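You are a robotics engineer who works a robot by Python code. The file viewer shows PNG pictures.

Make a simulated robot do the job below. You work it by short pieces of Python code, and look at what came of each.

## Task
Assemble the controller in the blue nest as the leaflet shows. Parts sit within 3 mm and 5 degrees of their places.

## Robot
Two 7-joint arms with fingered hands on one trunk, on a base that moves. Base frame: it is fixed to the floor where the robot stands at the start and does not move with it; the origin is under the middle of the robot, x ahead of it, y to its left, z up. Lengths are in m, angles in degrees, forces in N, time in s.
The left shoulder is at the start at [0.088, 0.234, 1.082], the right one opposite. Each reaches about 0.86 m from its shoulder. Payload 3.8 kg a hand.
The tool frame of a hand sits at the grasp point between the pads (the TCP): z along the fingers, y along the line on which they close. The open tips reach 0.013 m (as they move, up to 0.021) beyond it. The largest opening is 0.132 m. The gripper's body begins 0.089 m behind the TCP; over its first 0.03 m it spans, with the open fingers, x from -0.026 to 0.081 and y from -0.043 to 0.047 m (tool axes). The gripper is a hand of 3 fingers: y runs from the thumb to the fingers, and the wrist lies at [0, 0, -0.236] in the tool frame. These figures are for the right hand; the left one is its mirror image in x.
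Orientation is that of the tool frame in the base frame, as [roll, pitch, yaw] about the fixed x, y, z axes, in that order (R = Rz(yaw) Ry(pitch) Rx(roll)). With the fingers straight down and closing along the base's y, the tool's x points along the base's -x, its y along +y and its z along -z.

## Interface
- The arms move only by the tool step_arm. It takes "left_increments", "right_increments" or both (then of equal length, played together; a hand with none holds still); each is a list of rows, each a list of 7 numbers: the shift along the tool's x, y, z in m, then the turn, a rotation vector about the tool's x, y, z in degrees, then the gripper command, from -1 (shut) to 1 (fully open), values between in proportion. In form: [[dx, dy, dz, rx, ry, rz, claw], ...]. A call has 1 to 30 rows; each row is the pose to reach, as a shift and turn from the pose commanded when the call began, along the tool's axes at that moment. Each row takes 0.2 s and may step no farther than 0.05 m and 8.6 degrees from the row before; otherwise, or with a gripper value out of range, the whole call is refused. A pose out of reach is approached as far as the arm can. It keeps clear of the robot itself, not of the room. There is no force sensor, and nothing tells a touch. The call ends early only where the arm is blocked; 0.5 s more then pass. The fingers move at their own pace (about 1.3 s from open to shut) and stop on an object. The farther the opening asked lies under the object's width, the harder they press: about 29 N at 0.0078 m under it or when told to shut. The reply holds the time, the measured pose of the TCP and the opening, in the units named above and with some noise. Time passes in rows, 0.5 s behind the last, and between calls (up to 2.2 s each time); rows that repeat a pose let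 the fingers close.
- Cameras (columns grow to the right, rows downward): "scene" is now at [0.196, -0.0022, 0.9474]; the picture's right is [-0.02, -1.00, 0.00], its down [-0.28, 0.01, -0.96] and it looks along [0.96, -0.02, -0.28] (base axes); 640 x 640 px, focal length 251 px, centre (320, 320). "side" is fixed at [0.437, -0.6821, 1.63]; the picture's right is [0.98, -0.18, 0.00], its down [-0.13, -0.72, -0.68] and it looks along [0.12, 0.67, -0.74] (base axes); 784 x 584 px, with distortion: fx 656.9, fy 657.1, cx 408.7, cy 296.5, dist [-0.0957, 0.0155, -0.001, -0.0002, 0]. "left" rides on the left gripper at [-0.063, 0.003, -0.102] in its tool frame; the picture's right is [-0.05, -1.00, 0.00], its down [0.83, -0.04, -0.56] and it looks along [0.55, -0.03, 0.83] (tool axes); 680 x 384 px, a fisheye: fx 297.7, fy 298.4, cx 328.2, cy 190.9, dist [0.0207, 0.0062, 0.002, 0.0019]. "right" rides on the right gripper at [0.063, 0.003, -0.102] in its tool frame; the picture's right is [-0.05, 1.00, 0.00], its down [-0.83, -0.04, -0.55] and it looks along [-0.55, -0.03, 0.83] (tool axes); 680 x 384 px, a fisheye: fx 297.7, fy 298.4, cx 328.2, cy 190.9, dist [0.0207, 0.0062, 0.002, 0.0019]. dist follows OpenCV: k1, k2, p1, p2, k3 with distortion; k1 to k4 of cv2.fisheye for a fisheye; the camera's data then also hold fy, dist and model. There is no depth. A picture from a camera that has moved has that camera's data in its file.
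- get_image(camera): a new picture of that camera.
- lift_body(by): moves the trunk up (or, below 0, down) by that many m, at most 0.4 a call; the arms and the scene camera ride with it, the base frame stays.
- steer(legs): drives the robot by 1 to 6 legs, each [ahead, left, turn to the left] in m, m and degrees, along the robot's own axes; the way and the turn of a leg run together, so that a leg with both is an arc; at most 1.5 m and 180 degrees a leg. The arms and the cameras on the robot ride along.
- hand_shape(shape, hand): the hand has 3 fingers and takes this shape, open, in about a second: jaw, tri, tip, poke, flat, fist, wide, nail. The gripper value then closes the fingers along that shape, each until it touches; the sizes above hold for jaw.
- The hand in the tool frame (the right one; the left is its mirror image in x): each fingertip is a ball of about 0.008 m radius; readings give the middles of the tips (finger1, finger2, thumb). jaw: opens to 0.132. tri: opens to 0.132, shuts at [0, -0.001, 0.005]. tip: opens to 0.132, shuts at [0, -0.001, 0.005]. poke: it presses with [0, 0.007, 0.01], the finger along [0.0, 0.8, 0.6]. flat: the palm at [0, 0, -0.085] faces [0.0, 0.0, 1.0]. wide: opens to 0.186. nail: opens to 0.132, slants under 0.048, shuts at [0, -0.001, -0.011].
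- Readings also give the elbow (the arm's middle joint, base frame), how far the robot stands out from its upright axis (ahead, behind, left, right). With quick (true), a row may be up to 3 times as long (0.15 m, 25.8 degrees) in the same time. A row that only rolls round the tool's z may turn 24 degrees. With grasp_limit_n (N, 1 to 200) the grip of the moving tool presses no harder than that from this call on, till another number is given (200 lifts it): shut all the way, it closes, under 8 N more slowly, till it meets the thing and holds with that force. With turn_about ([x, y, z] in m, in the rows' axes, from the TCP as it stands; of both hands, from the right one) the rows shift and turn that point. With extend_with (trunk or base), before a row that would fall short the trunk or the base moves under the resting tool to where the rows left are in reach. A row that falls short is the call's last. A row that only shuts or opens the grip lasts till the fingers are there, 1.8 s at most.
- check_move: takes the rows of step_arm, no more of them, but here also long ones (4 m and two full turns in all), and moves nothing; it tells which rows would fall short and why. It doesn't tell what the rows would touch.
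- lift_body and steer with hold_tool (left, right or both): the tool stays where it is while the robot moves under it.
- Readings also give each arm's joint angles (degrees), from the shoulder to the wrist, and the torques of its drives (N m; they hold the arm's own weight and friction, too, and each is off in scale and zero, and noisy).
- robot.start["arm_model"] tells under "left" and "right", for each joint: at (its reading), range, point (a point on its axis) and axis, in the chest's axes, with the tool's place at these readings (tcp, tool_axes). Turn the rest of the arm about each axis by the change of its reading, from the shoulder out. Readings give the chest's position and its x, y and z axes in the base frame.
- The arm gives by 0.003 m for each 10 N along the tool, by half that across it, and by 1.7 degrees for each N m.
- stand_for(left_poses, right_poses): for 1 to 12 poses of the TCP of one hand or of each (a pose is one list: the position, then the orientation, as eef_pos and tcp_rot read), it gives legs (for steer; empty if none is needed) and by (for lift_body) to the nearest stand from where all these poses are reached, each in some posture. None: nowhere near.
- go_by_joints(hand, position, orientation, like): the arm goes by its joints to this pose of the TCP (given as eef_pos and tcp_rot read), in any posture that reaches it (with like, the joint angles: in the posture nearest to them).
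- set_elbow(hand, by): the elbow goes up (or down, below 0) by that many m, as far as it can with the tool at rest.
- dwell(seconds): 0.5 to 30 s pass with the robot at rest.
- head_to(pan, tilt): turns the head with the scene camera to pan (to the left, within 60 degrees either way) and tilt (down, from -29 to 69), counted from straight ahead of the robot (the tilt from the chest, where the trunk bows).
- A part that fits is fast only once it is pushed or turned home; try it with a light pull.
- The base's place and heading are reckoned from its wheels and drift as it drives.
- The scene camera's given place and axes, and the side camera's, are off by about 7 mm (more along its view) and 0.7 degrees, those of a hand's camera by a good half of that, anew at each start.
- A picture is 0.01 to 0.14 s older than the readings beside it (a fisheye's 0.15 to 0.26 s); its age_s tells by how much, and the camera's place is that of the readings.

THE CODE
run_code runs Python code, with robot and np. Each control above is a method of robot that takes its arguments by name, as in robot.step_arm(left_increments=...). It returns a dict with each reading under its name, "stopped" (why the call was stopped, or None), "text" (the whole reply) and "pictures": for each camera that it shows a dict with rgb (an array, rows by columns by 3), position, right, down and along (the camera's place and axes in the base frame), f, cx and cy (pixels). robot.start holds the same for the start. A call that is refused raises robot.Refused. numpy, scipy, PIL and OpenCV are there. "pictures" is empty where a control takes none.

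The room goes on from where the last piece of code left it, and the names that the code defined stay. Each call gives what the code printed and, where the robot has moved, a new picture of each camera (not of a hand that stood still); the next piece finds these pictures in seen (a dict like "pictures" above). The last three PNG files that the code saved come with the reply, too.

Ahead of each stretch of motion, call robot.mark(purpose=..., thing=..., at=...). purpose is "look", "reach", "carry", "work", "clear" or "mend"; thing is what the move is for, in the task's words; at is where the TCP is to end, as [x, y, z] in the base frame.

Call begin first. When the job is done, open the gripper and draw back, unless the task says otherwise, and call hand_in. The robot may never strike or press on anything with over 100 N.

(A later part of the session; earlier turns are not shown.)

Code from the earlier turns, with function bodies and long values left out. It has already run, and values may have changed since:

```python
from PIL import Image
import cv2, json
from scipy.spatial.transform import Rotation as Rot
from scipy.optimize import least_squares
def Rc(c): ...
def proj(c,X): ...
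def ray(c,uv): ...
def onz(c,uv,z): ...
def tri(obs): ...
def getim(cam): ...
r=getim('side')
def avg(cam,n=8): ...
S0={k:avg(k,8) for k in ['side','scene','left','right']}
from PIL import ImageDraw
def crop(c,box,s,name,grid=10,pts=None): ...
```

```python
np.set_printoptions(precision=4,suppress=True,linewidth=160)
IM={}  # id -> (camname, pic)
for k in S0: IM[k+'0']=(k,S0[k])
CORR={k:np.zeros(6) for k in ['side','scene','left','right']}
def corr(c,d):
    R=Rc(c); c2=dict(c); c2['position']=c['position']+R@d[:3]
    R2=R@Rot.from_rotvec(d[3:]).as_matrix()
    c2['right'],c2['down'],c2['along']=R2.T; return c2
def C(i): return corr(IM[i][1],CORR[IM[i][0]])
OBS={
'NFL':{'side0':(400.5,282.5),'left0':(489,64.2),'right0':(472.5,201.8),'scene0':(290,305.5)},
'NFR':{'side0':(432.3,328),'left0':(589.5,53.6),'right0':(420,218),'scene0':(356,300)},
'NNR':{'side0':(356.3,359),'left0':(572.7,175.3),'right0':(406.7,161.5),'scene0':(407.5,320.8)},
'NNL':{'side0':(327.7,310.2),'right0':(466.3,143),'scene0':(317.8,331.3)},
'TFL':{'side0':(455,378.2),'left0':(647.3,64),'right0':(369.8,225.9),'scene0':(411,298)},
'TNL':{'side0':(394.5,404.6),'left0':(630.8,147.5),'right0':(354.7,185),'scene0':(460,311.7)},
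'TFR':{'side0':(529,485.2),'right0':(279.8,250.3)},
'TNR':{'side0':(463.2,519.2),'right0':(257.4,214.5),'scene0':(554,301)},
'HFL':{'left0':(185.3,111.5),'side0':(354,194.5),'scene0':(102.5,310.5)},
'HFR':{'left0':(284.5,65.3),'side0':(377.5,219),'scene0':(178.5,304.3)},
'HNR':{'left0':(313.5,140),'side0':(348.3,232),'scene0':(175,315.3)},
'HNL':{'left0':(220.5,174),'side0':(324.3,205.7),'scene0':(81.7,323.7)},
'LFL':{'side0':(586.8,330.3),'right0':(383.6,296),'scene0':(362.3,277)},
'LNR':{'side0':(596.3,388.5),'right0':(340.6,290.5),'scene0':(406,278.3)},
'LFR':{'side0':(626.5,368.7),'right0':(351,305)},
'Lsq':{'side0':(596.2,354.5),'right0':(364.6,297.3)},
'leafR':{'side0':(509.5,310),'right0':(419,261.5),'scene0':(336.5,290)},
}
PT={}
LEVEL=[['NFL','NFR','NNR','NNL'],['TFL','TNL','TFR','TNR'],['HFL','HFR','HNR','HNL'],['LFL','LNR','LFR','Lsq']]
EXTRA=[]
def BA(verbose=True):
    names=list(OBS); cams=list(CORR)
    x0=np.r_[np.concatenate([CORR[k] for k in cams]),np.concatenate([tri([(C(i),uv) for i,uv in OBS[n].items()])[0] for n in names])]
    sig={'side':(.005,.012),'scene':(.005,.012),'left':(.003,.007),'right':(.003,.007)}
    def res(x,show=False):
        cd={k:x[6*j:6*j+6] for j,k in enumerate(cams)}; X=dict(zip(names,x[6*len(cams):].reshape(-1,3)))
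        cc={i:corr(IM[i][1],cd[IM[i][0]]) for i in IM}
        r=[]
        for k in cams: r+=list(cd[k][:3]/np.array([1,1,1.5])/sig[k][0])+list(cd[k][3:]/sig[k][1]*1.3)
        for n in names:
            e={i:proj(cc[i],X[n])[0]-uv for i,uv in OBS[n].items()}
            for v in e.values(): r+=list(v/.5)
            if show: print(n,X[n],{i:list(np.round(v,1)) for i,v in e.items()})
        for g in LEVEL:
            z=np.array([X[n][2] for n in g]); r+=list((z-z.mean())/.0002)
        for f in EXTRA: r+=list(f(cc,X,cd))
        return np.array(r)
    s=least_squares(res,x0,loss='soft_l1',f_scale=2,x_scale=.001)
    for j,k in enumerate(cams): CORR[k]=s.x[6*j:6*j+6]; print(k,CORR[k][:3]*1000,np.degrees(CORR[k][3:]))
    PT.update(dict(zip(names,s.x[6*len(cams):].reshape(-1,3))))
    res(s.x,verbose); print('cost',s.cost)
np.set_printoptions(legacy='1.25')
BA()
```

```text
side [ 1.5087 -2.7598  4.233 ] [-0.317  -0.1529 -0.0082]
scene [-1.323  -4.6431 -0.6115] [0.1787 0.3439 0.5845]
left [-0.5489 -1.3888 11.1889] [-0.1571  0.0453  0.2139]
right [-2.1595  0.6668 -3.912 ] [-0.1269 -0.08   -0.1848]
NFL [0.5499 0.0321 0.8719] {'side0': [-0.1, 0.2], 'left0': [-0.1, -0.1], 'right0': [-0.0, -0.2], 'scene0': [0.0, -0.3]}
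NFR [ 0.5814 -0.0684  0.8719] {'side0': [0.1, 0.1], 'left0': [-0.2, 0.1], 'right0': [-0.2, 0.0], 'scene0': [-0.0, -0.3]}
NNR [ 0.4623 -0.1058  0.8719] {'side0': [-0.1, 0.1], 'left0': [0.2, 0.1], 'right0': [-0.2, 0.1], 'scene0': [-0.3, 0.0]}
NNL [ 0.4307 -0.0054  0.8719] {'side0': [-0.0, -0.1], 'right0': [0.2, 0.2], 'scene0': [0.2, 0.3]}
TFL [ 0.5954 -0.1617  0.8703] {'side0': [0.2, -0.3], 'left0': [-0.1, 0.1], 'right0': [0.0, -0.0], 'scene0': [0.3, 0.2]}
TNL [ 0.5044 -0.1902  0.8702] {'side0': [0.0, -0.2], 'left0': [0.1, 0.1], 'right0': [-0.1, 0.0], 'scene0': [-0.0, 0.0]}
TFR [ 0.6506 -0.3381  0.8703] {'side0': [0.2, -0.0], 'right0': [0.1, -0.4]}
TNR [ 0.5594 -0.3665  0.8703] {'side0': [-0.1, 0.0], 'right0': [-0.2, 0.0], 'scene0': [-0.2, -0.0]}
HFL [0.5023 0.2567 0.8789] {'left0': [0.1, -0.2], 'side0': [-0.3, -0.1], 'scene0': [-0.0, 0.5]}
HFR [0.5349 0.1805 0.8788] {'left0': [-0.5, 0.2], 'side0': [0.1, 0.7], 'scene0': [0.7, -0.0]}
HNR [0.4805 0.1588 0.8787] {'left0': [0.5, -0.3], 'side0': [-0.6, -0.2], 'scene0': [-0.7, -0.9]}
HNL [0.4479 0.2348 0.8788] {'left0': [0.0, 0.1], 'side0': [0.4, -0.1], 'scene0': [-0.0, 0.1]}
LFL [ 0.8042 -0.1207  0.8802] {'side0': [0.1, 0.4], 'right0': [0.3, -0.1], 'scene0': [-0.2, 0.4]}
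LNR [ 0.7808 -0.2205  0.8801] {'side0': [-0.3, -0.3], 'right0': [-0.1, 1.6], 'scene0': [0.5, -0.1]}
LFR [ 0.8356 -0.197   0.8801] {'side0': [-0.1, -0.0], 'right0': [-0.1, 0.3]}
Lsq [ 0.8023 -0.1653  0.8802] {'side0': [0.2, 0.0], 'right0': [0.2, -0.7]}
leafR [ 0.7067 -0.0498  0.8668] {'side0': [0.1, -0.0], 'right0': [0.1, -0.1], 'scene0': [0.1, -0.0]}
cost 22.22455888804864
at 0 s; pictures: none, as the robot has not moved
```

```python
def ortho(c,cen,yaw,z,hw,hh,res=0.0001,name=None,grid=0.01,marks=None,segs=None):
    # picture: up = local +x (yaw), left = local +y
    a=np.radians(yaw); ex=np.array([np.cos(a),np.sin(a),0]); ey=np.array([-np.sin(a),np.cos(a),0])
    W=int(2*hw/res);H=int(2*hh/res)
    lx=hh-(np.arange(H)+.5)*res; ly=hw-(np.arange(W)+.5)*res
    X=np.array([cen[0],cen[1],z])+lx[:,None,None]*ex+ly[None,:,None]*ey
    uv=proj(c,X.reshape(-1,3)).reshape(H,W,2).astype(np.float32)
    out=cv2.remap(c['rgb'],uv[...,0],uv[...,1],cv2.INTER_CUBIC)
    im=Image.fromarray(out); d=ImageDraw.Draw(im)
    if grid:
        for t in np.arange(-int(hw/grid),int(hw/grid)+1)*grid:
            x=(hw-t)/res; d.line([(x,0),(x,10)],fill='red'); d.text((x-8,11),'%d'%round(t*1000),fill='red')
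            for s in np.arange(-int(hh/grid),int(hh/grid)+1)*grid:
                y=(hh-s)/res; d.line([(x-1,y),(x+1,y)],fill='red'); d.line([(x,y-1),(x,y+1)],fill='red')
        for s in np.arange(-int(hh/grid),int(hh/grid)+1)*grid:
            y=(hh-s)/res; d.line([(0,y),(10,y)],fill='red'); d.text((12,y-5),'%d'%round(s*1000),fill='red')
    if segs:
        for s in segs: d.line([((hw-q[1])/res,(hh-q[0])/res) for q in s],fill='yellow')
    if name: im.save(name)
    return im
def hcat(ims,name):
    W=sum(i.width for i in ims);H=max(i.height for i in ims); o=Image.new('RGB',(W,H));x=0
    for i in ims: o.paste(i,(x,0)); x+=i.width
    o.save(name)
Hc=np.mean([PT[k] for k in LEVEL[2]],0); Nc=np.mean([PT[k] for k in LEVEL[0]],0); Tc=np.mean([PT[k] for k in LEVEL[1]],0)
print(Hc,Nc,Tc)
hcat([ortho(C('left0'),Hc,-66.8,z,.035,.048) for z in (.8788,.867)],'a.png')
hcat([ortho(C(i),Nc,17.4,.878,.05,.06,res=.00015) for i in ('left0','side0')],'b.png')
# leaflet rectification
def quad(c,q,W,H):
    q=np.array(q,float); d=ray(c,q); R=Rc(c); p=d@R; p=p[:,:2]/p[:,2:]
    Hm=cv2.getPerspectiveTransform(np.float32([[0,0],[W,0],[W,H],[0,H]]),np.float32(p*1000))
    g=np.stack(np.meshgrid(np.arange(W),np.arange(H)),-1).reshape(-1,1,2).astype(np.float32)
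    p=cv2.perspectiveTransform(g,Hm).reshape(-1,2)/1000
    X=c['position']+np.c_[p,np.ones(len(p))]@R.T
    uv=proj(c,X).reshape(H,W,2).astype(np.float32)
    return Image.fromarray(cv2.remap(c['rgb'],uv[...,0],uv[...,1],cv2.INTER_CUBIC))
quad(C('side0'),[(453.5,21),(619.5,142),(509.5,310),(382,168)],1600,1000).save('c.png')
for n,a,b in [('TL',(453.5,21),(82,143.5)),('TR',(619.5,142),(311,167)),('BL',(382,168),(80,309))]:
    print(n,tri([(C('side0'),a),(C('scene0'),b)]))
```

```text
[0.4914 0.2077 0.8788] [ 0.5061 -0.0369  0.8719] [ 0.5775 -0.2641  0.8703]
TL (array([0.7053, 0.3898, 1.1252]), [array([0.1, 0.1]), array([-0.1, -0.1])])
TR (array([ 0.8441, -0.0018,  1.1268]), [array([-0.1, -0.3]), array([0.1, 0.2])])
BL (array([0.5659, 0.3416, 0.867 ]), [array([-0.1, -0.1]), array([0.2, 0.1])])
at 0 s; pictures: a.png, b.png, c.png
```

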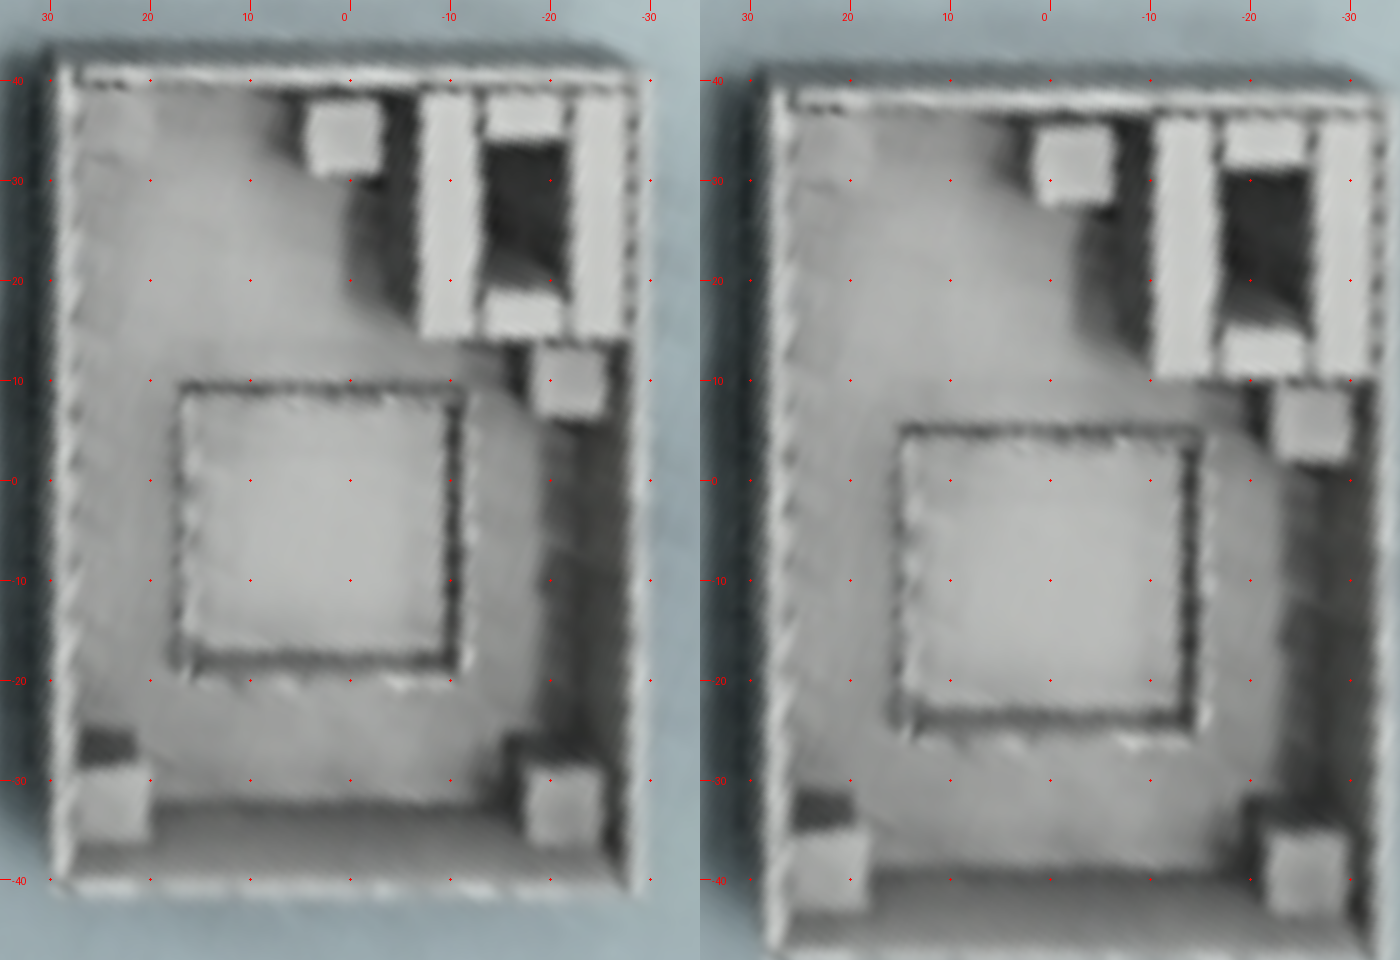

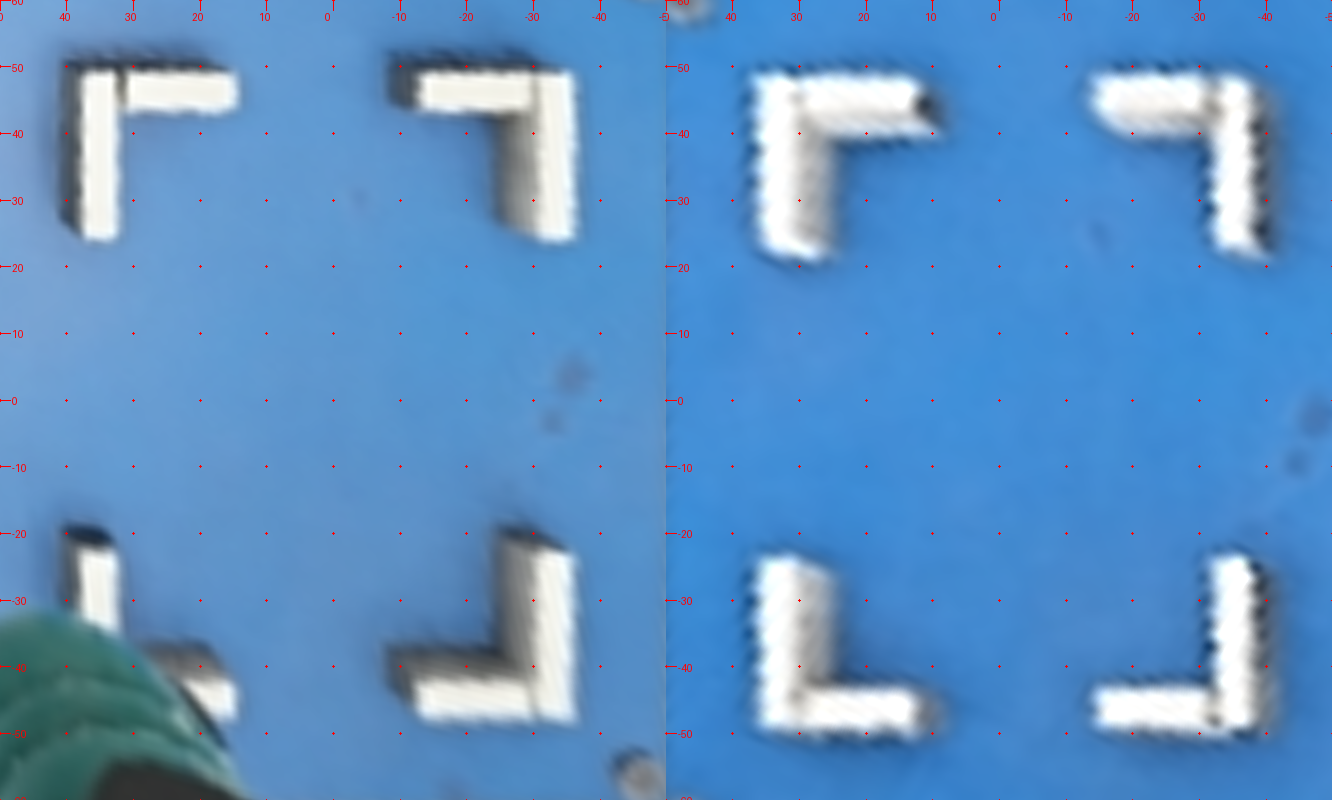

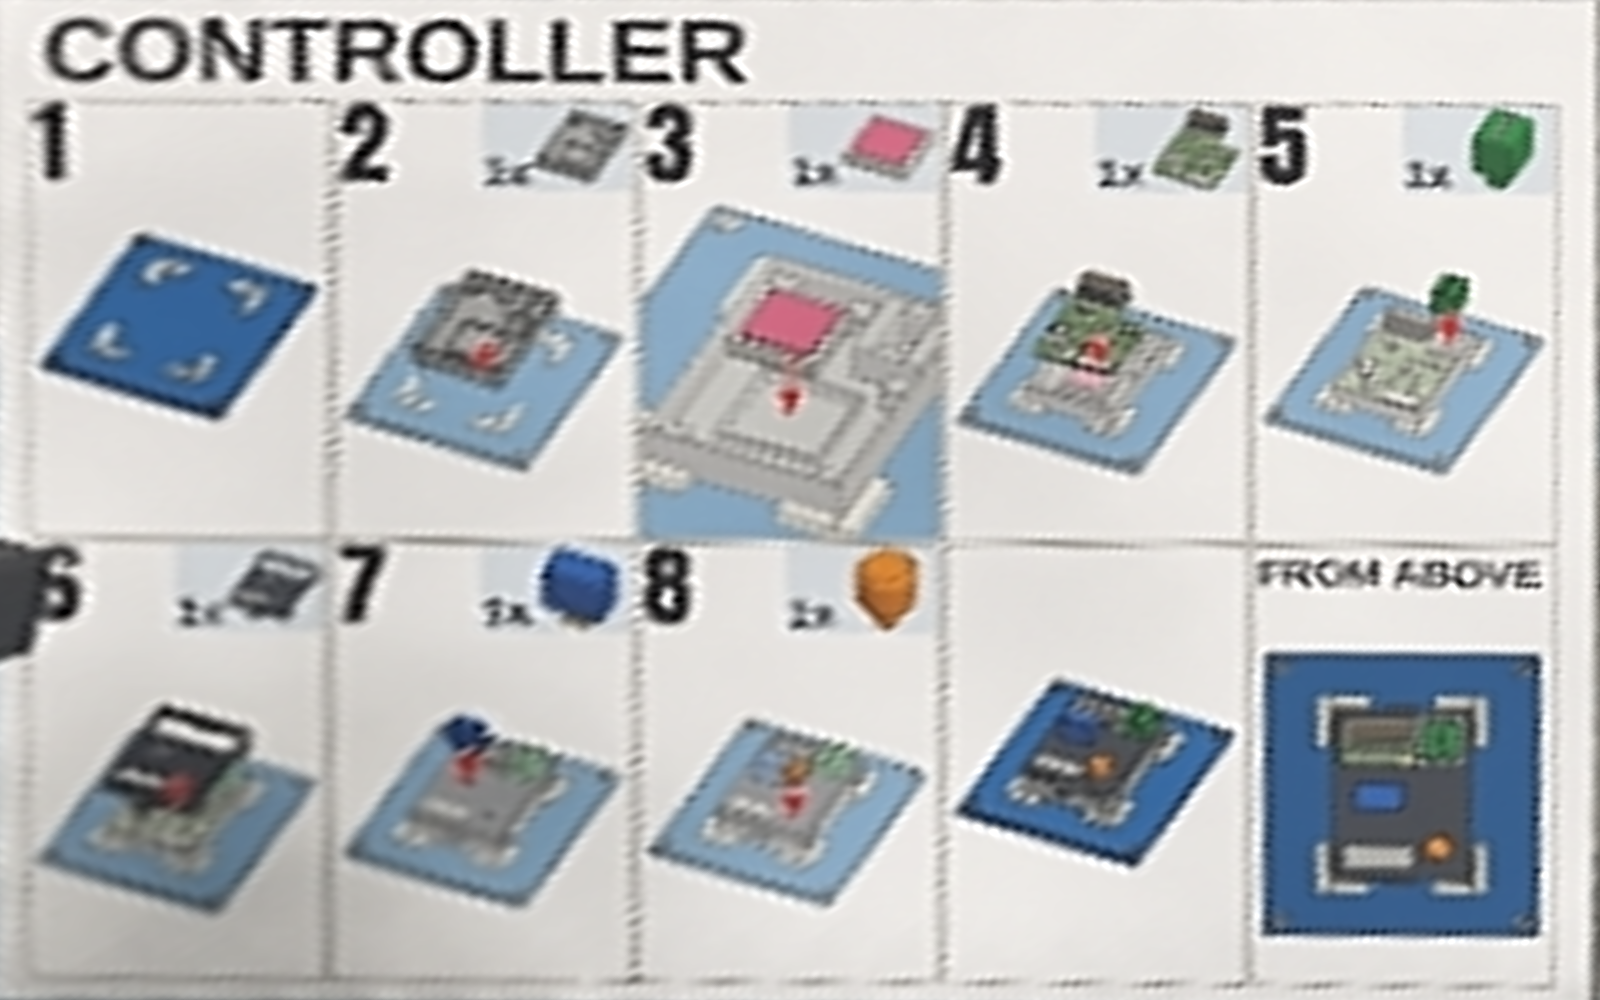

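```python
def Rd(phi):
    a=np.radians(phi); return np.array([[-np.sin(a),np.cos(a),0],[np.cos(a),np.sin(a),0],[0,0,-1]]).T
def rpy(R): return Rot.from_matrix(R).as_euler('xyz',degrees=True)
def Rm(e): return Rot.from_euler('xyz',e,degrees=True).as_matrix()
def pose(p,phi): return [float(x) for x in list(p)+list(rpy(Rd(phi)))]
cs=C('side0'); cr=C('right0'); csc=C('scene0')
for n,a,b in [('pad',(488.3,467.5),(291.7,235.3)),('green',(443,449.7),(298.5,219)),('blue',(456,472),(281,223.7)),('or',(468.7,497),(266,225.5)),('chip',(425.7,416.7),(335.7,207)),('conn',(447,392.7),(351.5,226))]:
    print(n,tri([(cs,a),(cr,b)]))
print(onz(cs,[(250,310),(310,445),(380,580)],.865))
print(onz(cs,[(473.7,467.3),(488.4,454.6),(502.6,468.5),(487.7,480.6)],.875))
Lp=[pose([.491,.208,.885],23.2),pose([.506,-.037,.892],107.4),pose([.506,-.037,.95],107.4)]
Rp=[pose([.6,-.3,.89],90),pose([.55,-.2,.89],107.4),pose([.575,-.34,.91],107.4),pose([.506,-.037,.89],107.4),pose([.506,-.037,.97],107.4),pose([.808,-.171,.89],22.4),pose([.808,-.171,.94],22.4)]
print(robot.stand_for(left_poses=Lp,right_poses=Rp))
print(robot.stand_for(left_poses=Lp,right_poses=Rp[:5]))
CMD={h:[np.array(robot.start[h+'_eef_pos'],float),Rd(90)] for h in ('left','right')}
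def row(h,p,R,g):
    p0,R0=CMD[h]
    return [float(x) for x in list(R0.T@(np.array(p)-p0))+list(Rot.from_matrix(R0.T@R).as_rotvec(degrees=True))+[g]]
print(robot.check_move(right_increments=[row('right',q[:3],Rm(q[3:]),1) for q in Rp])['text'])
print(robot.check_move(left_increments=[row('left',q[:3],Rm(q[3:]),1) for q in Lp])['text'])
```

```text
pad (array([ 0.6053, -0.3078,  0.877 ]), [array([ 0.2, -0.3]), array([-0.2, -0.2])])
green (array([ 0.5499, -0.286 ,  0.8993]), [array([-0.4,  0.6]), array([0.4, 0.4])])
blue (array([ 0.5596, -0.3179,  0.8983]), [array([-0.3,  0.4]), array([0.2, 0.3])])
or (array([ 0.5693, -0.3483,  0.8899]), [array([ 0.1, -0.1]), array([-0. , -0.1])])
chip (array([ 0.541 , -0.2231,  0.8805]), [array([-0.1,  0.1]), array([0.1, 0.1])])
conn (array([ 0.5752, -0.1972,  0.8913]), [array([ 0.1, -0.3]), array([-0.2, -0.2])])
[[ 0.3113  0.022   0.865 ]
 [ 0.3855 -0.2299  0.865 ]
 [ 0.4502 -0.4194  0.865 ]]
[[ 0.5873 -0.3036  0.875 ]
 [ 0.6101 -0.2895  0.875 ]
 [ 0.6228 -0.3119  0.875 ]
 [ 0.6001 -0.3246  0.875 ]]
{'stopped': None, 'text': 'legs: [[0.15, -0.15, 0.0], [0.0, 0.0, 30.0]]\nby: 0.0', 'legs': [[0.15, -0.15, 0.0], [0.0, 0.0, 30.0]], 'by': 0.0, 'pictures': {}}
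{'stopped': None, 'text': 'legs: [[0.075, 0.0, 0.0]]\nby: 0.0', 'legs': [[0.075, 0.0, 0.0]], 'by': 0.0, 'pictures': {}}
right hand would fall short: row 1, 2, 3, 4, 5, 6, 7 (row 1: joint 2 at its end (1 is at the shoulder); short by 0.037 m and 0.0 degrees; no clear posture reaches the last pose from here; it does with the base 0.2 m ahead and 0.0 to the left; with extend_with the robot looks for a place from which the rows are in reach)
right fingertips at the last pose, as now bent (base frame): [[0.872, -0.131, 0.936], [0.882, -0.154, 0.936], [0.739, -0.199, 0.936]]
every row is in reach
left fingertips at the last pose, as now bent (base frame): [[0.496, 0.038, 0.945], [0.473, 0.031, 0.945], [0.529, -0.108, 0.946]]
at 0 s; pictures: scene, side
```

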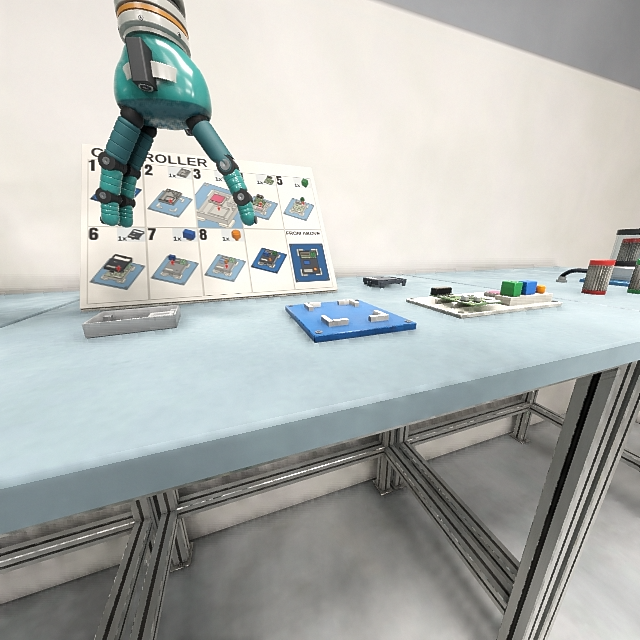

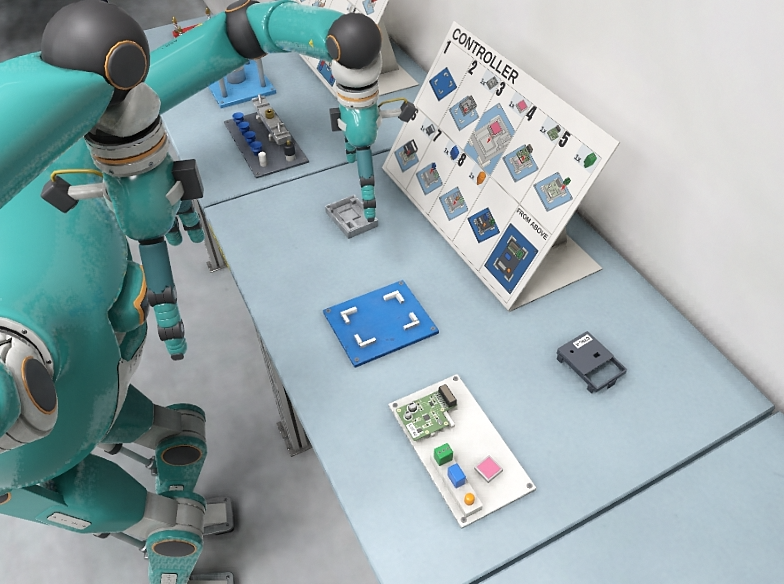

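```python
from scipy.spatial.transform import Slerp
GRIP={'left':1.0,'right':1.0}
LAST={}
def gv(w): return float(np.clip(2*w/0.132-1,-1,1))
def plan(h,wps,v=0.035,w=7.5,n=None,blend=0.03,gend=1.0):
    """wps: list of (p,R or None,grip or None); rounded corners, eased ends"""
    p0,R0=CMD[h]; Ps=[p0]; Rs=[R0]; Gs=[GRIP[h]]
    for p,R,g in wps:
        Ps.append(np.array(p,float)); Rs.append(Rs[-1] if R is None else R); Gs.append(Gs[-1] if g is None else g)
    rot=Rot.from_matrix(np.array(Rs))
    L=[max(np.linalg.norm(Ps[i+1]-Ps[i])/v,np.degrees((rot[i].inv()*rot[i+1]).magnitude())/w,1e-3) for i in range(len(wps))]
    s=np.r_[0,np.cumsum(L)]; T=s[-1]
    if n is None: n=int(np.ceil(T+(1.5 if T>1.5 else .5)))
    t=np.arange(1,n+1)/n; a=min(.45,1.5/n)
    u=np.where(t<a,t*t/(2*a),np.where(t>1-a,1-a-(1-t)**2/(2*a),t-a/2))/(1-a)*T
    u=np.clip(u,0,T); sl=Slerp(s,rot); Ps=np.array(Ps); out=[]
    for x in u:
        hw=min(blend/v,x,T-x); xs=np.linspace(x-hw,x+hw,9)
        p=np.array([np.interp(xs,s,Ps[:,k]).mean() for k in range(3)])
        out.append((p,sl(x).as_matrix(),float(np.interp(x,s,Gs))))
    return out
def show(r,hs=('left','right')):
    print('t',r['time_s'],'stopped',r['stopped'])
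    for h in hs:
        e=np.array(r[h+'_eef_pos'])-CMD[h][0]; er=Rot.from_matrix(Rm(r[h+'_tcp_rot'])@CMD[h][1].T).as_rotvec(degrees=True)
        print(h,r[h+'_eef_pos'],r[h+'_tcp_rot'],'err mm',np.round(e*1000,1),'deg',np.round(er,1),'gap',r[h+'_finger_gap'])
        print('  tips',r[h+'_fingertips'],'\n  q',r[h+'_joint angles'],'tau',r[h+'_joint torques'],'elbow',r[h+'_elbow'])
    print('  chest',r['chest position'],'base',r['robot x, y, heading'])
def play(pl,check=False,**kw):
    n=max(len(v) for v in pl.values()); args={}
    for h,v in pl.items():
        v=v+[v[-1]]*(n-len(v)); args[h+'_increments']=[row(h,*q) for q in v]
    if check:
        print(robot.check_move(**args)['text']); return
    r=robot.step_arm(**args,**kw); LAST['r']=r
    for h,v in pl.items():
        CMD[h]=[np.array(v[-1][0]),v[-1][1]]; GRIP[h]=v[-1][2]
    show(r,list(pl))
    if r['stopped']: print(r['text'])
    return r
def go(h,wps,check=False,kw={},**k): return play({h:plan(h,wps,**k)},check,**kw)
robot.mark(purpose='reach',thing='housing',at=[0.4914,0.2077,0.888])
r=go('left',[([0.4914,0.2077,0.925],Rd(23.2),gv(.082))])
print(r['text'])
```

```text
t 2.7 stopped None
left [0.4908, 0.2086, 0.9249] [179.9, 0.2, 113.0] err mm [-0.6  0.9 -0.1] deg [-0.1 -0.2 -0.2] gap 0.0863
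  tips [[-0.0125, 0.0499, 0.005], [0.0116, 0.0499, 0.0057], [-0.0006, -0.0516, 0.0037]] 
  q [104.1, 71.8, -59.3, 108.1, -82.2, 98.5, -95.6] tau [13.81, 4.56, 4.12, -0.6, -0.16, -0.17, 0.04] elbow [0.3244, 0.4524, 1.1146]
  chest [0.0395, -0.0005, 1.0759] base [0.0029, 0.0011, 0.2]
time_s: 2.7
left_eef_pos: [0.4908, 0.2086, 0.9249]
left_tcp_rot: [179.9, 0.2, 113.0]
left_finger_gap: 0.0863
left_shape: jaw
left_fingertips: [[-0.0125, 0.0499, 0.005], [0.0116, 0.0499, 0.0057], [-0.0006, -0.0516, 0.0037]]
left_joint angles: [104.1, 71.8, -59.3, 108.1, -82.2, 98.5, -95.6]
left_joint torques: [13.81, 4.56, 4.12, -0.6, -0.16, -0.17, 0.04]
left_elbow: [0.3244, 0.4524, 1.1146]
right_eef_pos: [0.2991, -0.2215, 1.1803]
right_tcp_rot: [-179.9, 0.1, 180.0]
right_finger_gap: 0.132
right_shape: jaw
right_fingertips: [[0.0122, 0.0738, 0.0056], [-0.0119, 0.0741, 0.0044], [0.0003, -0.0746, 0.0039]]
right_joint angles: [36.0, 145.7, 31.7, 106.3, -25.4, 100.5, 135.8]
right_joint torques: [3.58, 5.68, 2.8, -4.79, 0.02, -0.01, 0.02]
right_elbow: [0.087, -0.4194, 1.336]
left joints allow a turn about the tool's z of: [70.0, -270.0]
trunk travel left (down, up): [-0.375, 0.107]
robot x, y, heading: [0.0029, 0.0011, 0.2]
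stands out: [0.566, 0.28, 0.52, 0.497]
chest position: [0.0395, -0.0005, 1.0759]
chest axes: [[0.894, 0.0, -0.448], [0.0, 1.0, 0.0], [0.448, 0.0, 0.894]]
head pan, tilt: [-1.2, 16.4]
at 3 s; pictures: scene, left, side
```

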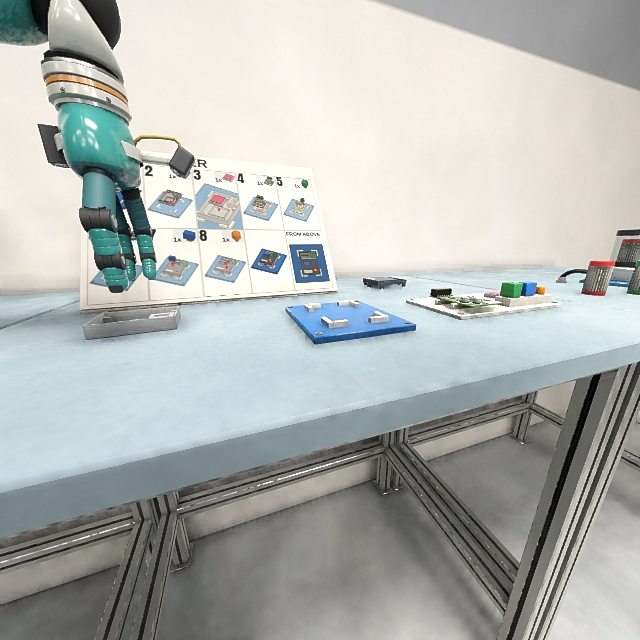

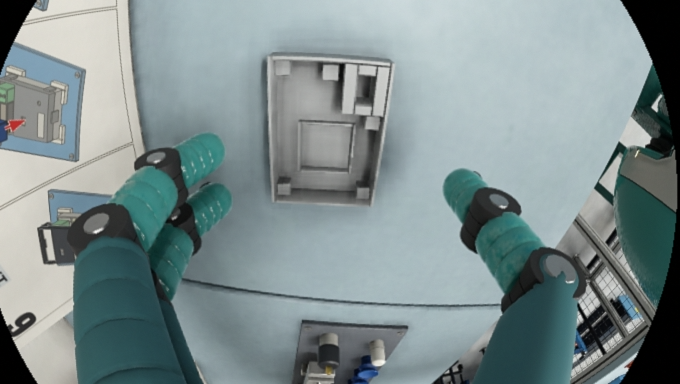

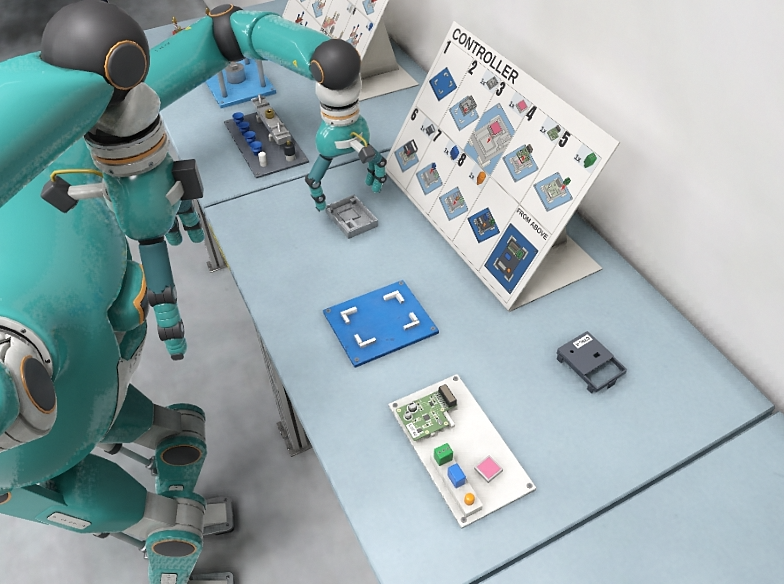

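```python
ST={}
def snap(n,cams=('left','side','scene'),k=6):
    for c in cams: IM[c+str(n)]=(c,avg(c,k))
    ST[n]=LAST['r']
ST[0]=robot.start
snap(1)
def tips(n,h):
    r=ST[n]; return np.array(r[h+'_eef_pos'])+np.array(r[h+'_fingertips'])@Rm(r[h+'_tcp_rot']).T
def ballpts(c,X,rad=.008):
    d=X-c['position']; d/=np.linalg.norm(d); a=np.cross(d,[.3,.2,1]); a/=np.linalg.norm(a); b=np.cross(d,a)
    t=np.linspace(0,2*np.pi,16,endpoint=False)
    return proj(c,X+rad*(np.cos(t)[:,None]*a+np.sin(t)[:,None]*b))
def tipov(i,n,h): return np.vstack([ballpts(C(i),X) for X in tips(n,h)])
print([robot.get_image(camera='left')['pictures']['left']['position'] for i in range(3)])
crop(C('left1'),(250,40,410,220),7,'a.png',pts=proj(C('left1'),[PT[k] for k in LEVEL[2]]))
crop(C('left1'),(130,110,530,260),4,'b.png',pts=tipov('left1',1,'left'))
crop(C('side1'),(295,150,400,245),5,'t1.png',pts=tipov('side1',1,'left'))
crop(C('scene1'),(80,230,185,345),5,'t2.png',pts=tipov('scene1',1,'left'))
hcat([Image.open('t1.png'),Image.open('t2.png')],'c.png')
```

```text
[array([0.5179, 0.152 , 1.0282]), array([0.5179, 0.152 , 1.0282]), array([0.5179, 0.152 , 1.0282])]
at 3 s; pictures: t1.png, t2.png, c.png
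```

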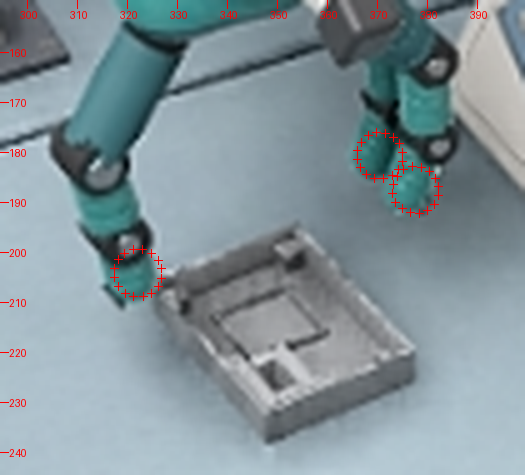

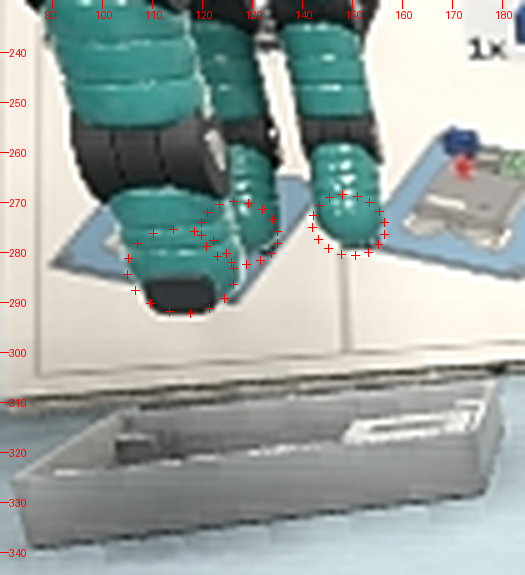

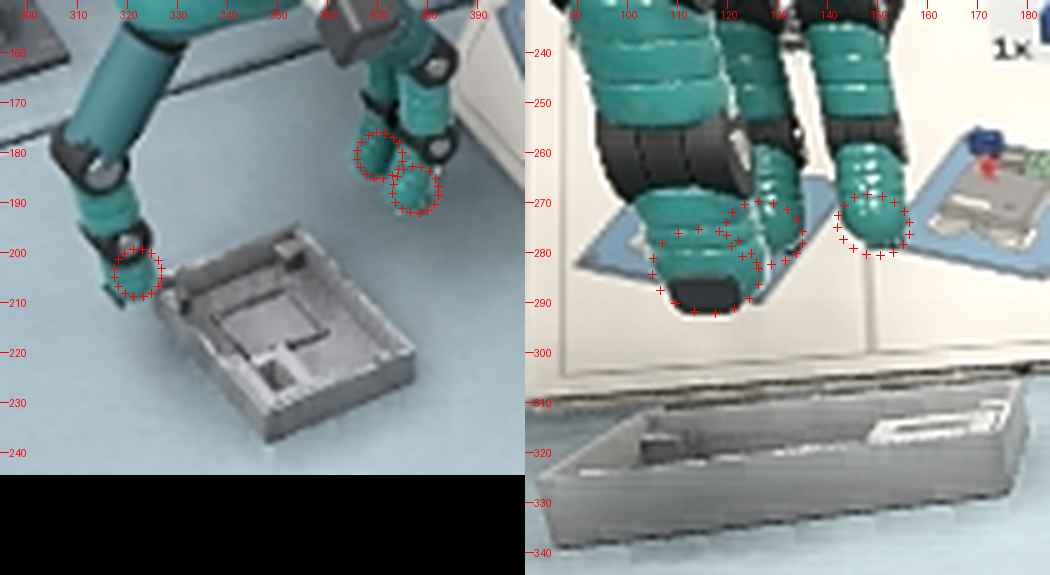

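View /workdir/runs/start0/a.png

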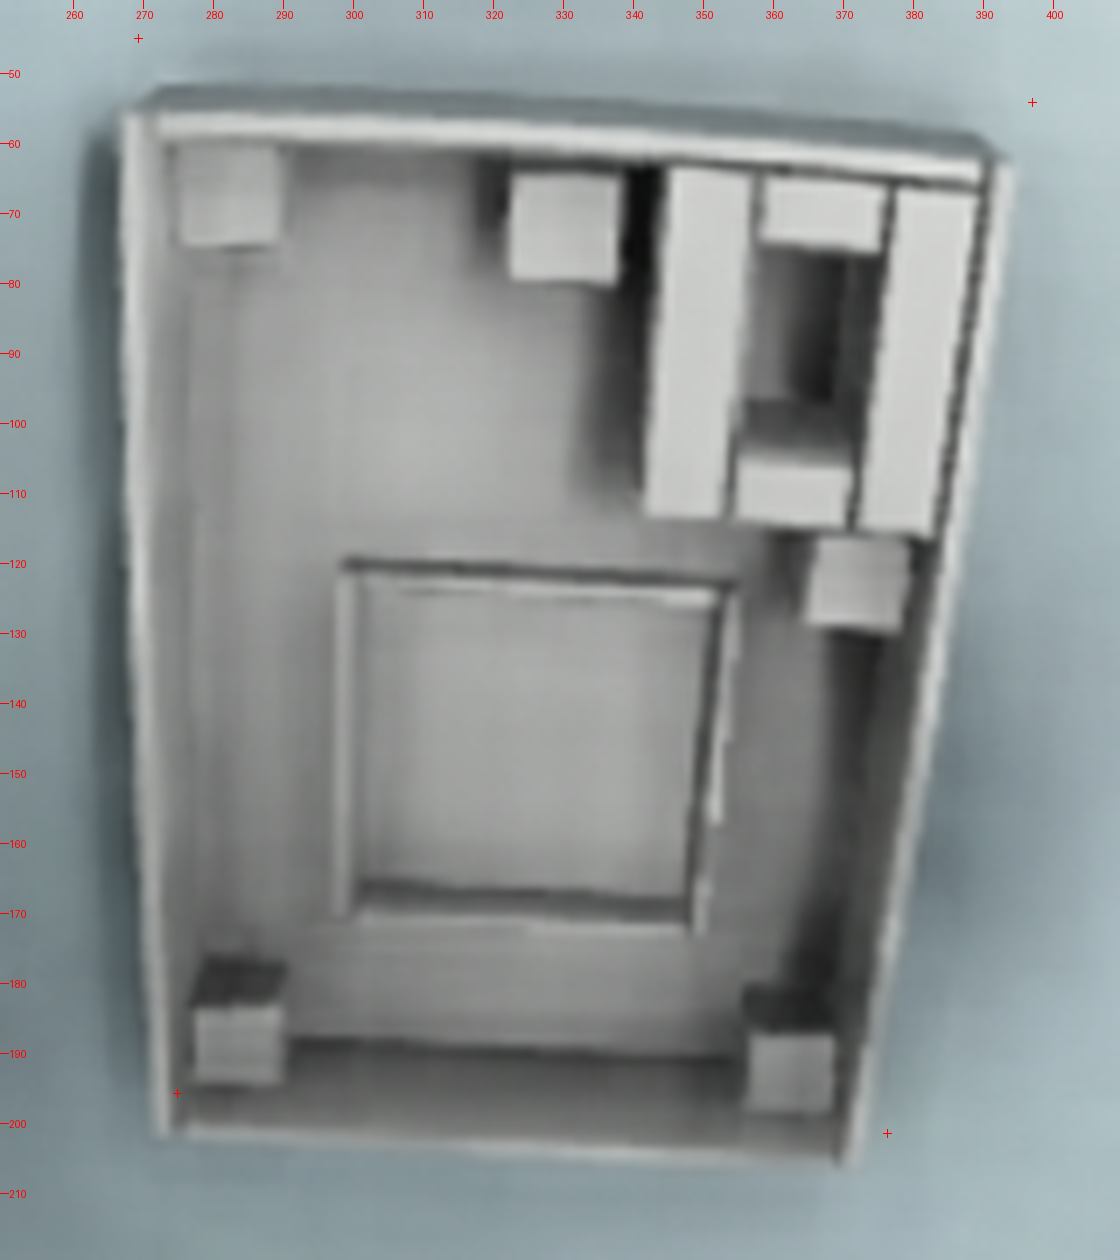

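View /workdir/runs/start0/b.png

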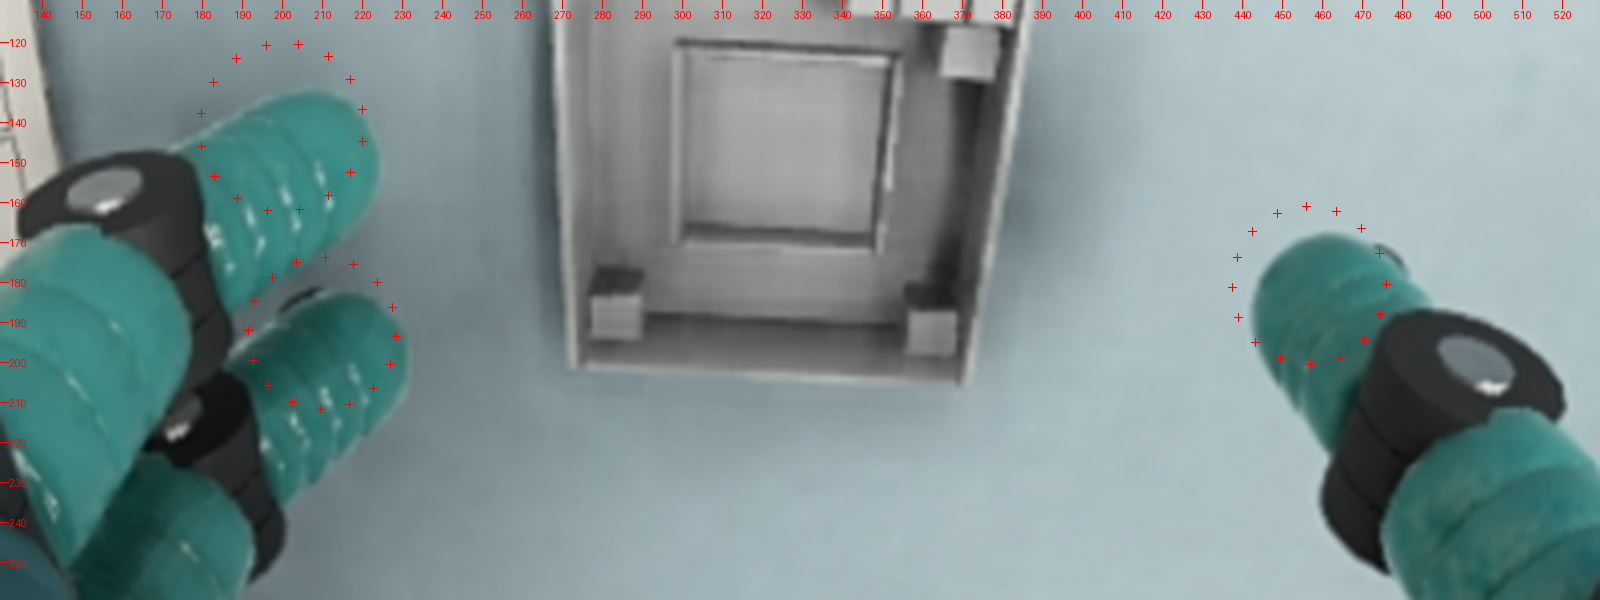

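```python
for n,uv in {'HFR':(267,55.5),'HNR':(394.3,62.5),'HNL':(372,206.3),'HFL':(271.5,202)}.items(): OBS[n]['left1']=uv
OBS['HFR']['left0']=(284.3,65.6); OBS['HNR']['left0']=(314,140)
OBS.update({'pA':{'left0':(277.6,76.4),'left1':(282.4,67.6)},'pB':{'left0':(289.9,106.6),'left1':(330.2,72.1)},'pC':{'left0':(272.1,144.6),'left1':(371.9,122.8)},
'pD':{'left0':(225.2,162.1),'left1':(362.4,192.6)},'pE':{'left0':(197.6,112.8),'left1':(283.5,188.6)},
's1':{'left0':(269.2,125.6),'left1':(341.4,113.4)},'s2':{'left0':(299.2,114.5),'left1':(344.9,63.2)},'s3':{'left0':(281.2,149.2),'left1':(382.6,116.2)}})
LEVEL+=[['pA','pB','pC','pD','pE'],['s1','s2','s3']]
KN=[]  # known points: (image, X, uv, sigma)
T1=tips(1,'left')
for X,uv in zip(T1,[(205,151),(214.2,200),(461.5,186.5)]): KN.append(('left1',X,uv,1.5))
for X,uv in zip(T1,[(377,187),(369.5,180),(321,204)]): KN.append(('side1',X,uv,1.))
for X,uv in zip(T1,[(149,273),(128,275),(115.5,282.5)]): KN.append(('scene1',X,uv,1.))
def fk(cc,X,cd): return np.concatenate([(proj(cc[i],P)[0]-uv)/s for i,P,uv,s in KN])
EXTRA[:]=[fk]
BA()
for i,P,uv,s in KN: print(i,np.round(proj(C(i),P)[0]-uv,1))
crop(C('left0'),(100,110,560,240),3.5,'a.png',pts=tipov('left0',0,'left'))
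crop(C('right0'),(120,100,580,230),3.5,'b.png',pts=tipov('right0',0,'right'))
```

```text
side [ 2.1853 -1.9432  4.7007] [-0.2614 -0.0593 -0.0149]
scene [-3.0345 -3.258   1.4254] [0.1671 0.3306 0.6187]
left [-2.3188 -4.6943 10.2017] [-0.1311 -0.1175  0.2609]
right [-1.379   1.1121 -1.9474] [-0.1482 -0.0267 -0.1375]
NFL [0.5527 0.034  0.8697] {'side0': [0.0, 0.2], 'left0': [-0.1, -0.0], 'right0': [-0.1, -0.1], 'scene0': [0.0, -0.3]}
NFR [ 0.5842 -0.0669  0.8697] {'side0': [0.2, 0.1], 'left0': [-0.3, 0.1], 'right0': [-0.2, 0.1], 'scene0': [-0.0, -0.3]}
NNR [ 0.4646 -0.1042  0.8696] {'side0': [-0.2, 0.1], 'left0': [0.4, 0.2], 'right0': [-0.2, 0.1], 'scene0': [-0.4, 0.0]}
NNL [ 0.433  -0.0036  0.8697] {'side0': [-0.0, -0.1], 'right0': [0.2, 0.2], 'scene0': [0.2, 0.3]}
TFL [ 0.5981 -0.1604  0.8679] {'side0': [0.3, -0.3], 'left0': [-0.1, 0.1], 'right0': [0.0, -0.1], 'scene0': [0.3, 0.2]}
TNL [ 0.5067 -0.1889  0.8679] {'side0': [0.0, -0.2], 'left0': [0.1, 0.1], 'right0': [-0.1, -0.0], 'scene0': [-0.0, 0.1]}
TFR [ 0.6532 -0.3372  0.8679] {'side0': [0.2, -0.0], 'right0': [0.0, -0.4]}
TNR [ 0.5617 -0.3656  0.8679] {'side0': [-0.1, -0.0], 'right0': [-0.2, 0.0], 'scene0': [-0.1, -0.1]}
HFL [0.5058 0.2602 0.8767] {'left0': [-0.4, -0.7], 'side0': [0.0, -0.5], 'scene0': [-0.2, 0.4], 'left1': [0.6, -0.3]}
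HFR [0.5376 0.1835 0.8766] {'left0': [-0.8, 0.4], 'side0': [-0.0, 0.5], 'scene0': [0.2, 0.0], 'left1': [-0.1, -0.4]}
HNR [0.4828 0.1609 0.8765] {'left0': [0.6, 0.2], 'side0': [-0.7, -0.1], 'scene0': [-0.6, -0.7], 'left1': [-0.3, -0.1]}
HNL [0.451  0.2378 0.8766] {'left0': [0.1, -0.3], 'side0': [0.6, -0.3], 'scene0': [0.1, 0.1], 'left1': [0.3, 0.4]}
LFL [ 0.8076 -0.1192  0.8779] {'side0': [0.1, 0.4], 'right0': [0.4, -0.1], 'scene0': [-0.2, 0.4]}
LNR [ 0.784  -0.2194  0.8778] {'side0': [-0.3, -0.3], 'right0': [-0.1, 1.6], 'scene0': [0.5, -0.2]}
LFR [ 0.839  -0.1958  0.8779] {'side0': [-0.1, -0.0], 'right0': [-0.1, 0.3]}
Lsq [ 0.8056 -0.164   0.8779] {'side0': [0.3, 0.1], 'right0': [0.2, -0.7]}
leafR [ 0.7099 -0.0482  0.8645] {'side0': [0.1, -0.0], 'right0': [0.1, -0.1], 'scene0': [0.1, -0.0]}
pA [0.529  0.1876 0.8713] {'left0': [1.1, 0.2], 'left1': [-0.4, 0.5]}
pB [0.5068 0.1797 0.8713] {'left0': [-0.0, -0.1], 'left1': [0.0, 0.0]}
pC [0.4758 0.194  0.8714] {'left0': [-0.1, -0.1], 'left1': [0.1, -0.0]}
pD [0.4591 0.2344 0.8714] {'left0': [-0.2, -0.0], 'left1': [0.1, -0.1]}
pE [0.5022 0.2522 0.8714] {'left0': [-0.1, -0.2], 'left1': [0.2, 0.0]}
s1 [0.4935 0.1947 0.8773] {'left0': [-0.4, 0.3], 'left1': [-0.1, -0.3]}
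s2 [0.5031 0.172  0.8773] {'left0': [0.5, -0.2], 'left1': [-0.0, 0.3]}
s3 [0.4746 0.1866 0.8773] {'left0': [-0.9, 0.3], 'left1': [0.1, -0.5]}
cost 37.4416227687883
left1 [ 0.8 -0.6]
left1 [1.6 0.9]
left1 [-1.   2.6]
side1 [-0.8  0.6]
side1 [-0.4  0.8]
side1 [-0.3  0.2]
scene1 [0.6 0.2]
scene1 [-0.3 -0.2]
scene1 [ 0.5 -0.4]
at 3 s; pictures: a.png, b.png
```

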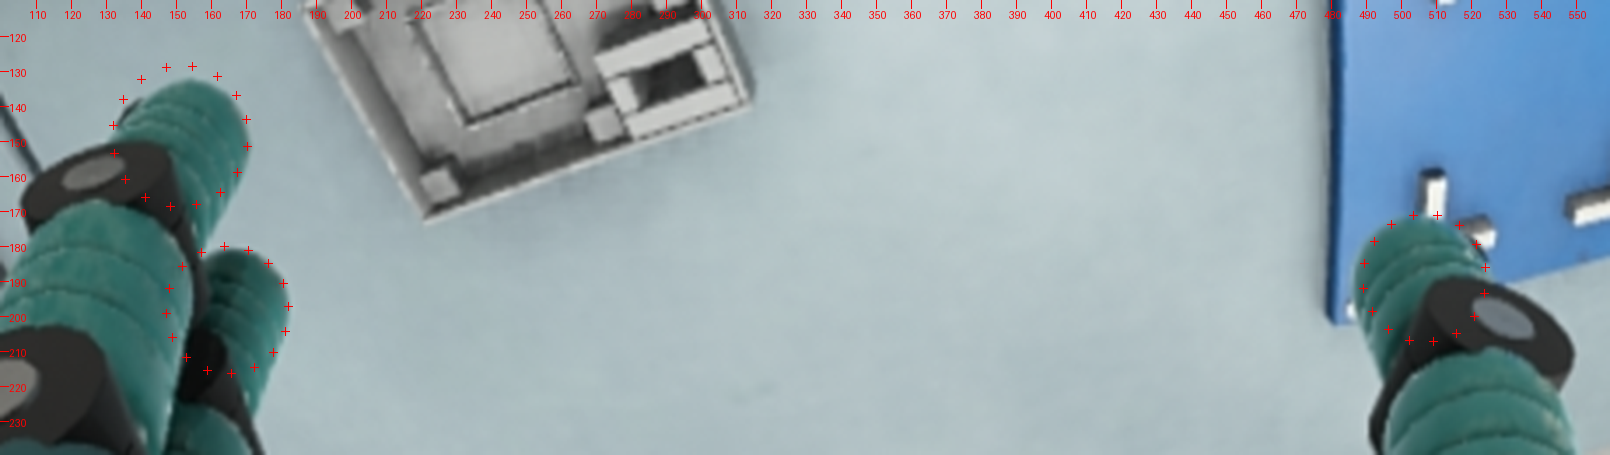

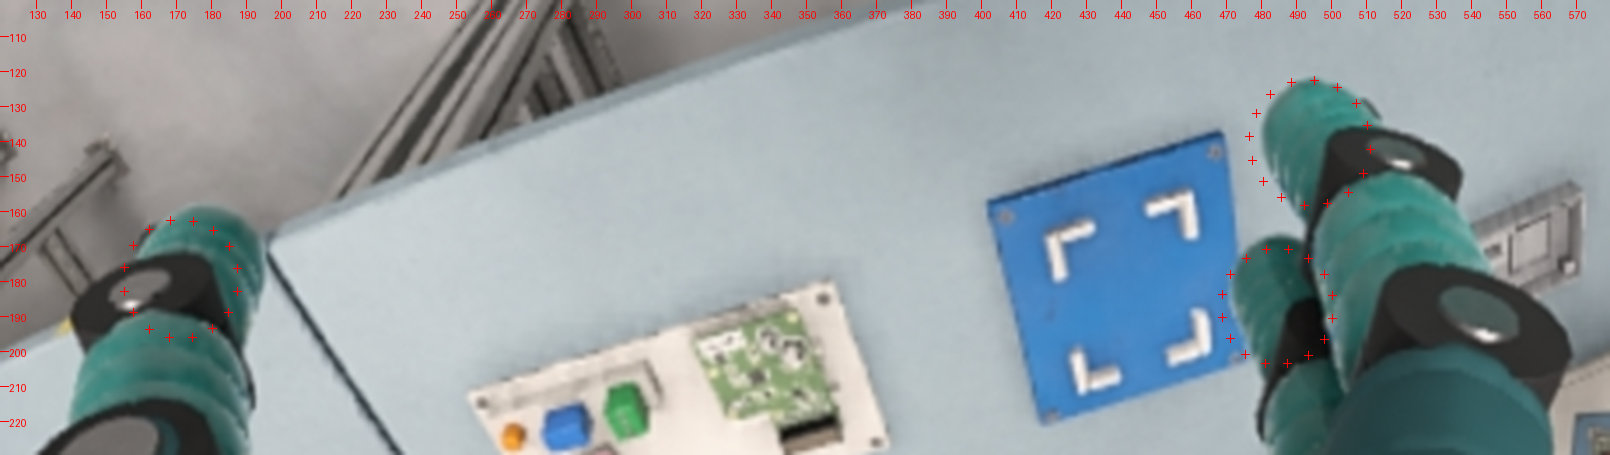

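```python
def zat(c,uv,xy):
    d=ray(c,uv)[0]; o=c['position']; t=((np.array(xy[:2])-o[:2])@d[:2])/(d[:2]@d[:2]); return o[2]+t*d[2]
print(zat(C('scene0'),(86,338.3),PT['HNL']),zat(C('scene0'),(176,327),PT['HNR']),zat(C('side0'),(348.3,238.5),PT['HNR']),zat(C('side0'),(377.3,225.7),PT['HFR']))
Hc=np.mean([PT[k] for k in LEVEL[2]],0); Nc=np.mean([PT[k] for k in LEVEL[0]],0)
def ang(a,b): return np.degrees(np.arctan2(b[1]-a[1],b[0]-a[0]))
print(Hc,ang(PT['HFL'],PT['HFR']),ang(PT['HNL'],PT['HNR']),ang(PT['HNL'],PT['HFL']),Nc,ang(PT['NNL'],PT['NFL']),ang(PT['NNR'],PT['NFR']))
g=[Hc[0]+.0005,Hc[1]-.0005,0.878]
robot.mark(purpose='reach',thing='housing',at=g)
r=go('left',[([g[0],g[1],.905],Rd(22.6),None),(g,None,gv(.078))],v=.015,blend=.01)
```

```text
0.8607511855183021 0.8615501776557559 0.8613069595565483 0.8623693809946259
[0.4943 0.2106 0.8766] -67.48287314403005 -67.5211109585465 22.24465378603297 [ 0.5086 -0.0352  0.8697] 17.42469999852686 17.341305862390907
t 4.2 stopped None
left [0.495, 0.211, 0.8785] [179.7, 0.0, 112.6] err mm [0.2 0.9 0.5] deg [ 0.1 -0.3 -0. ] gap 0.0775
  tips [[-0.012, 0.0454, 0.0052], [0.0122, 0.0462, 0.0051], [0.0004, -0.047, 0.0045]] 
  q [99.1, 71.1, -61.0, 108.7, -86.7, 94.1, -96.6] tau [13.96, 5.21, 4.36, -0.11, -0.06, -0.2, -0.01] elbow [0.3255, 0.4581, 1.0919]
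  chest [0.0395, -0.0005, 1.0759] base [0.0029, 0.0011, 0.2]
at 4 s; pictures: scene, left, side
```

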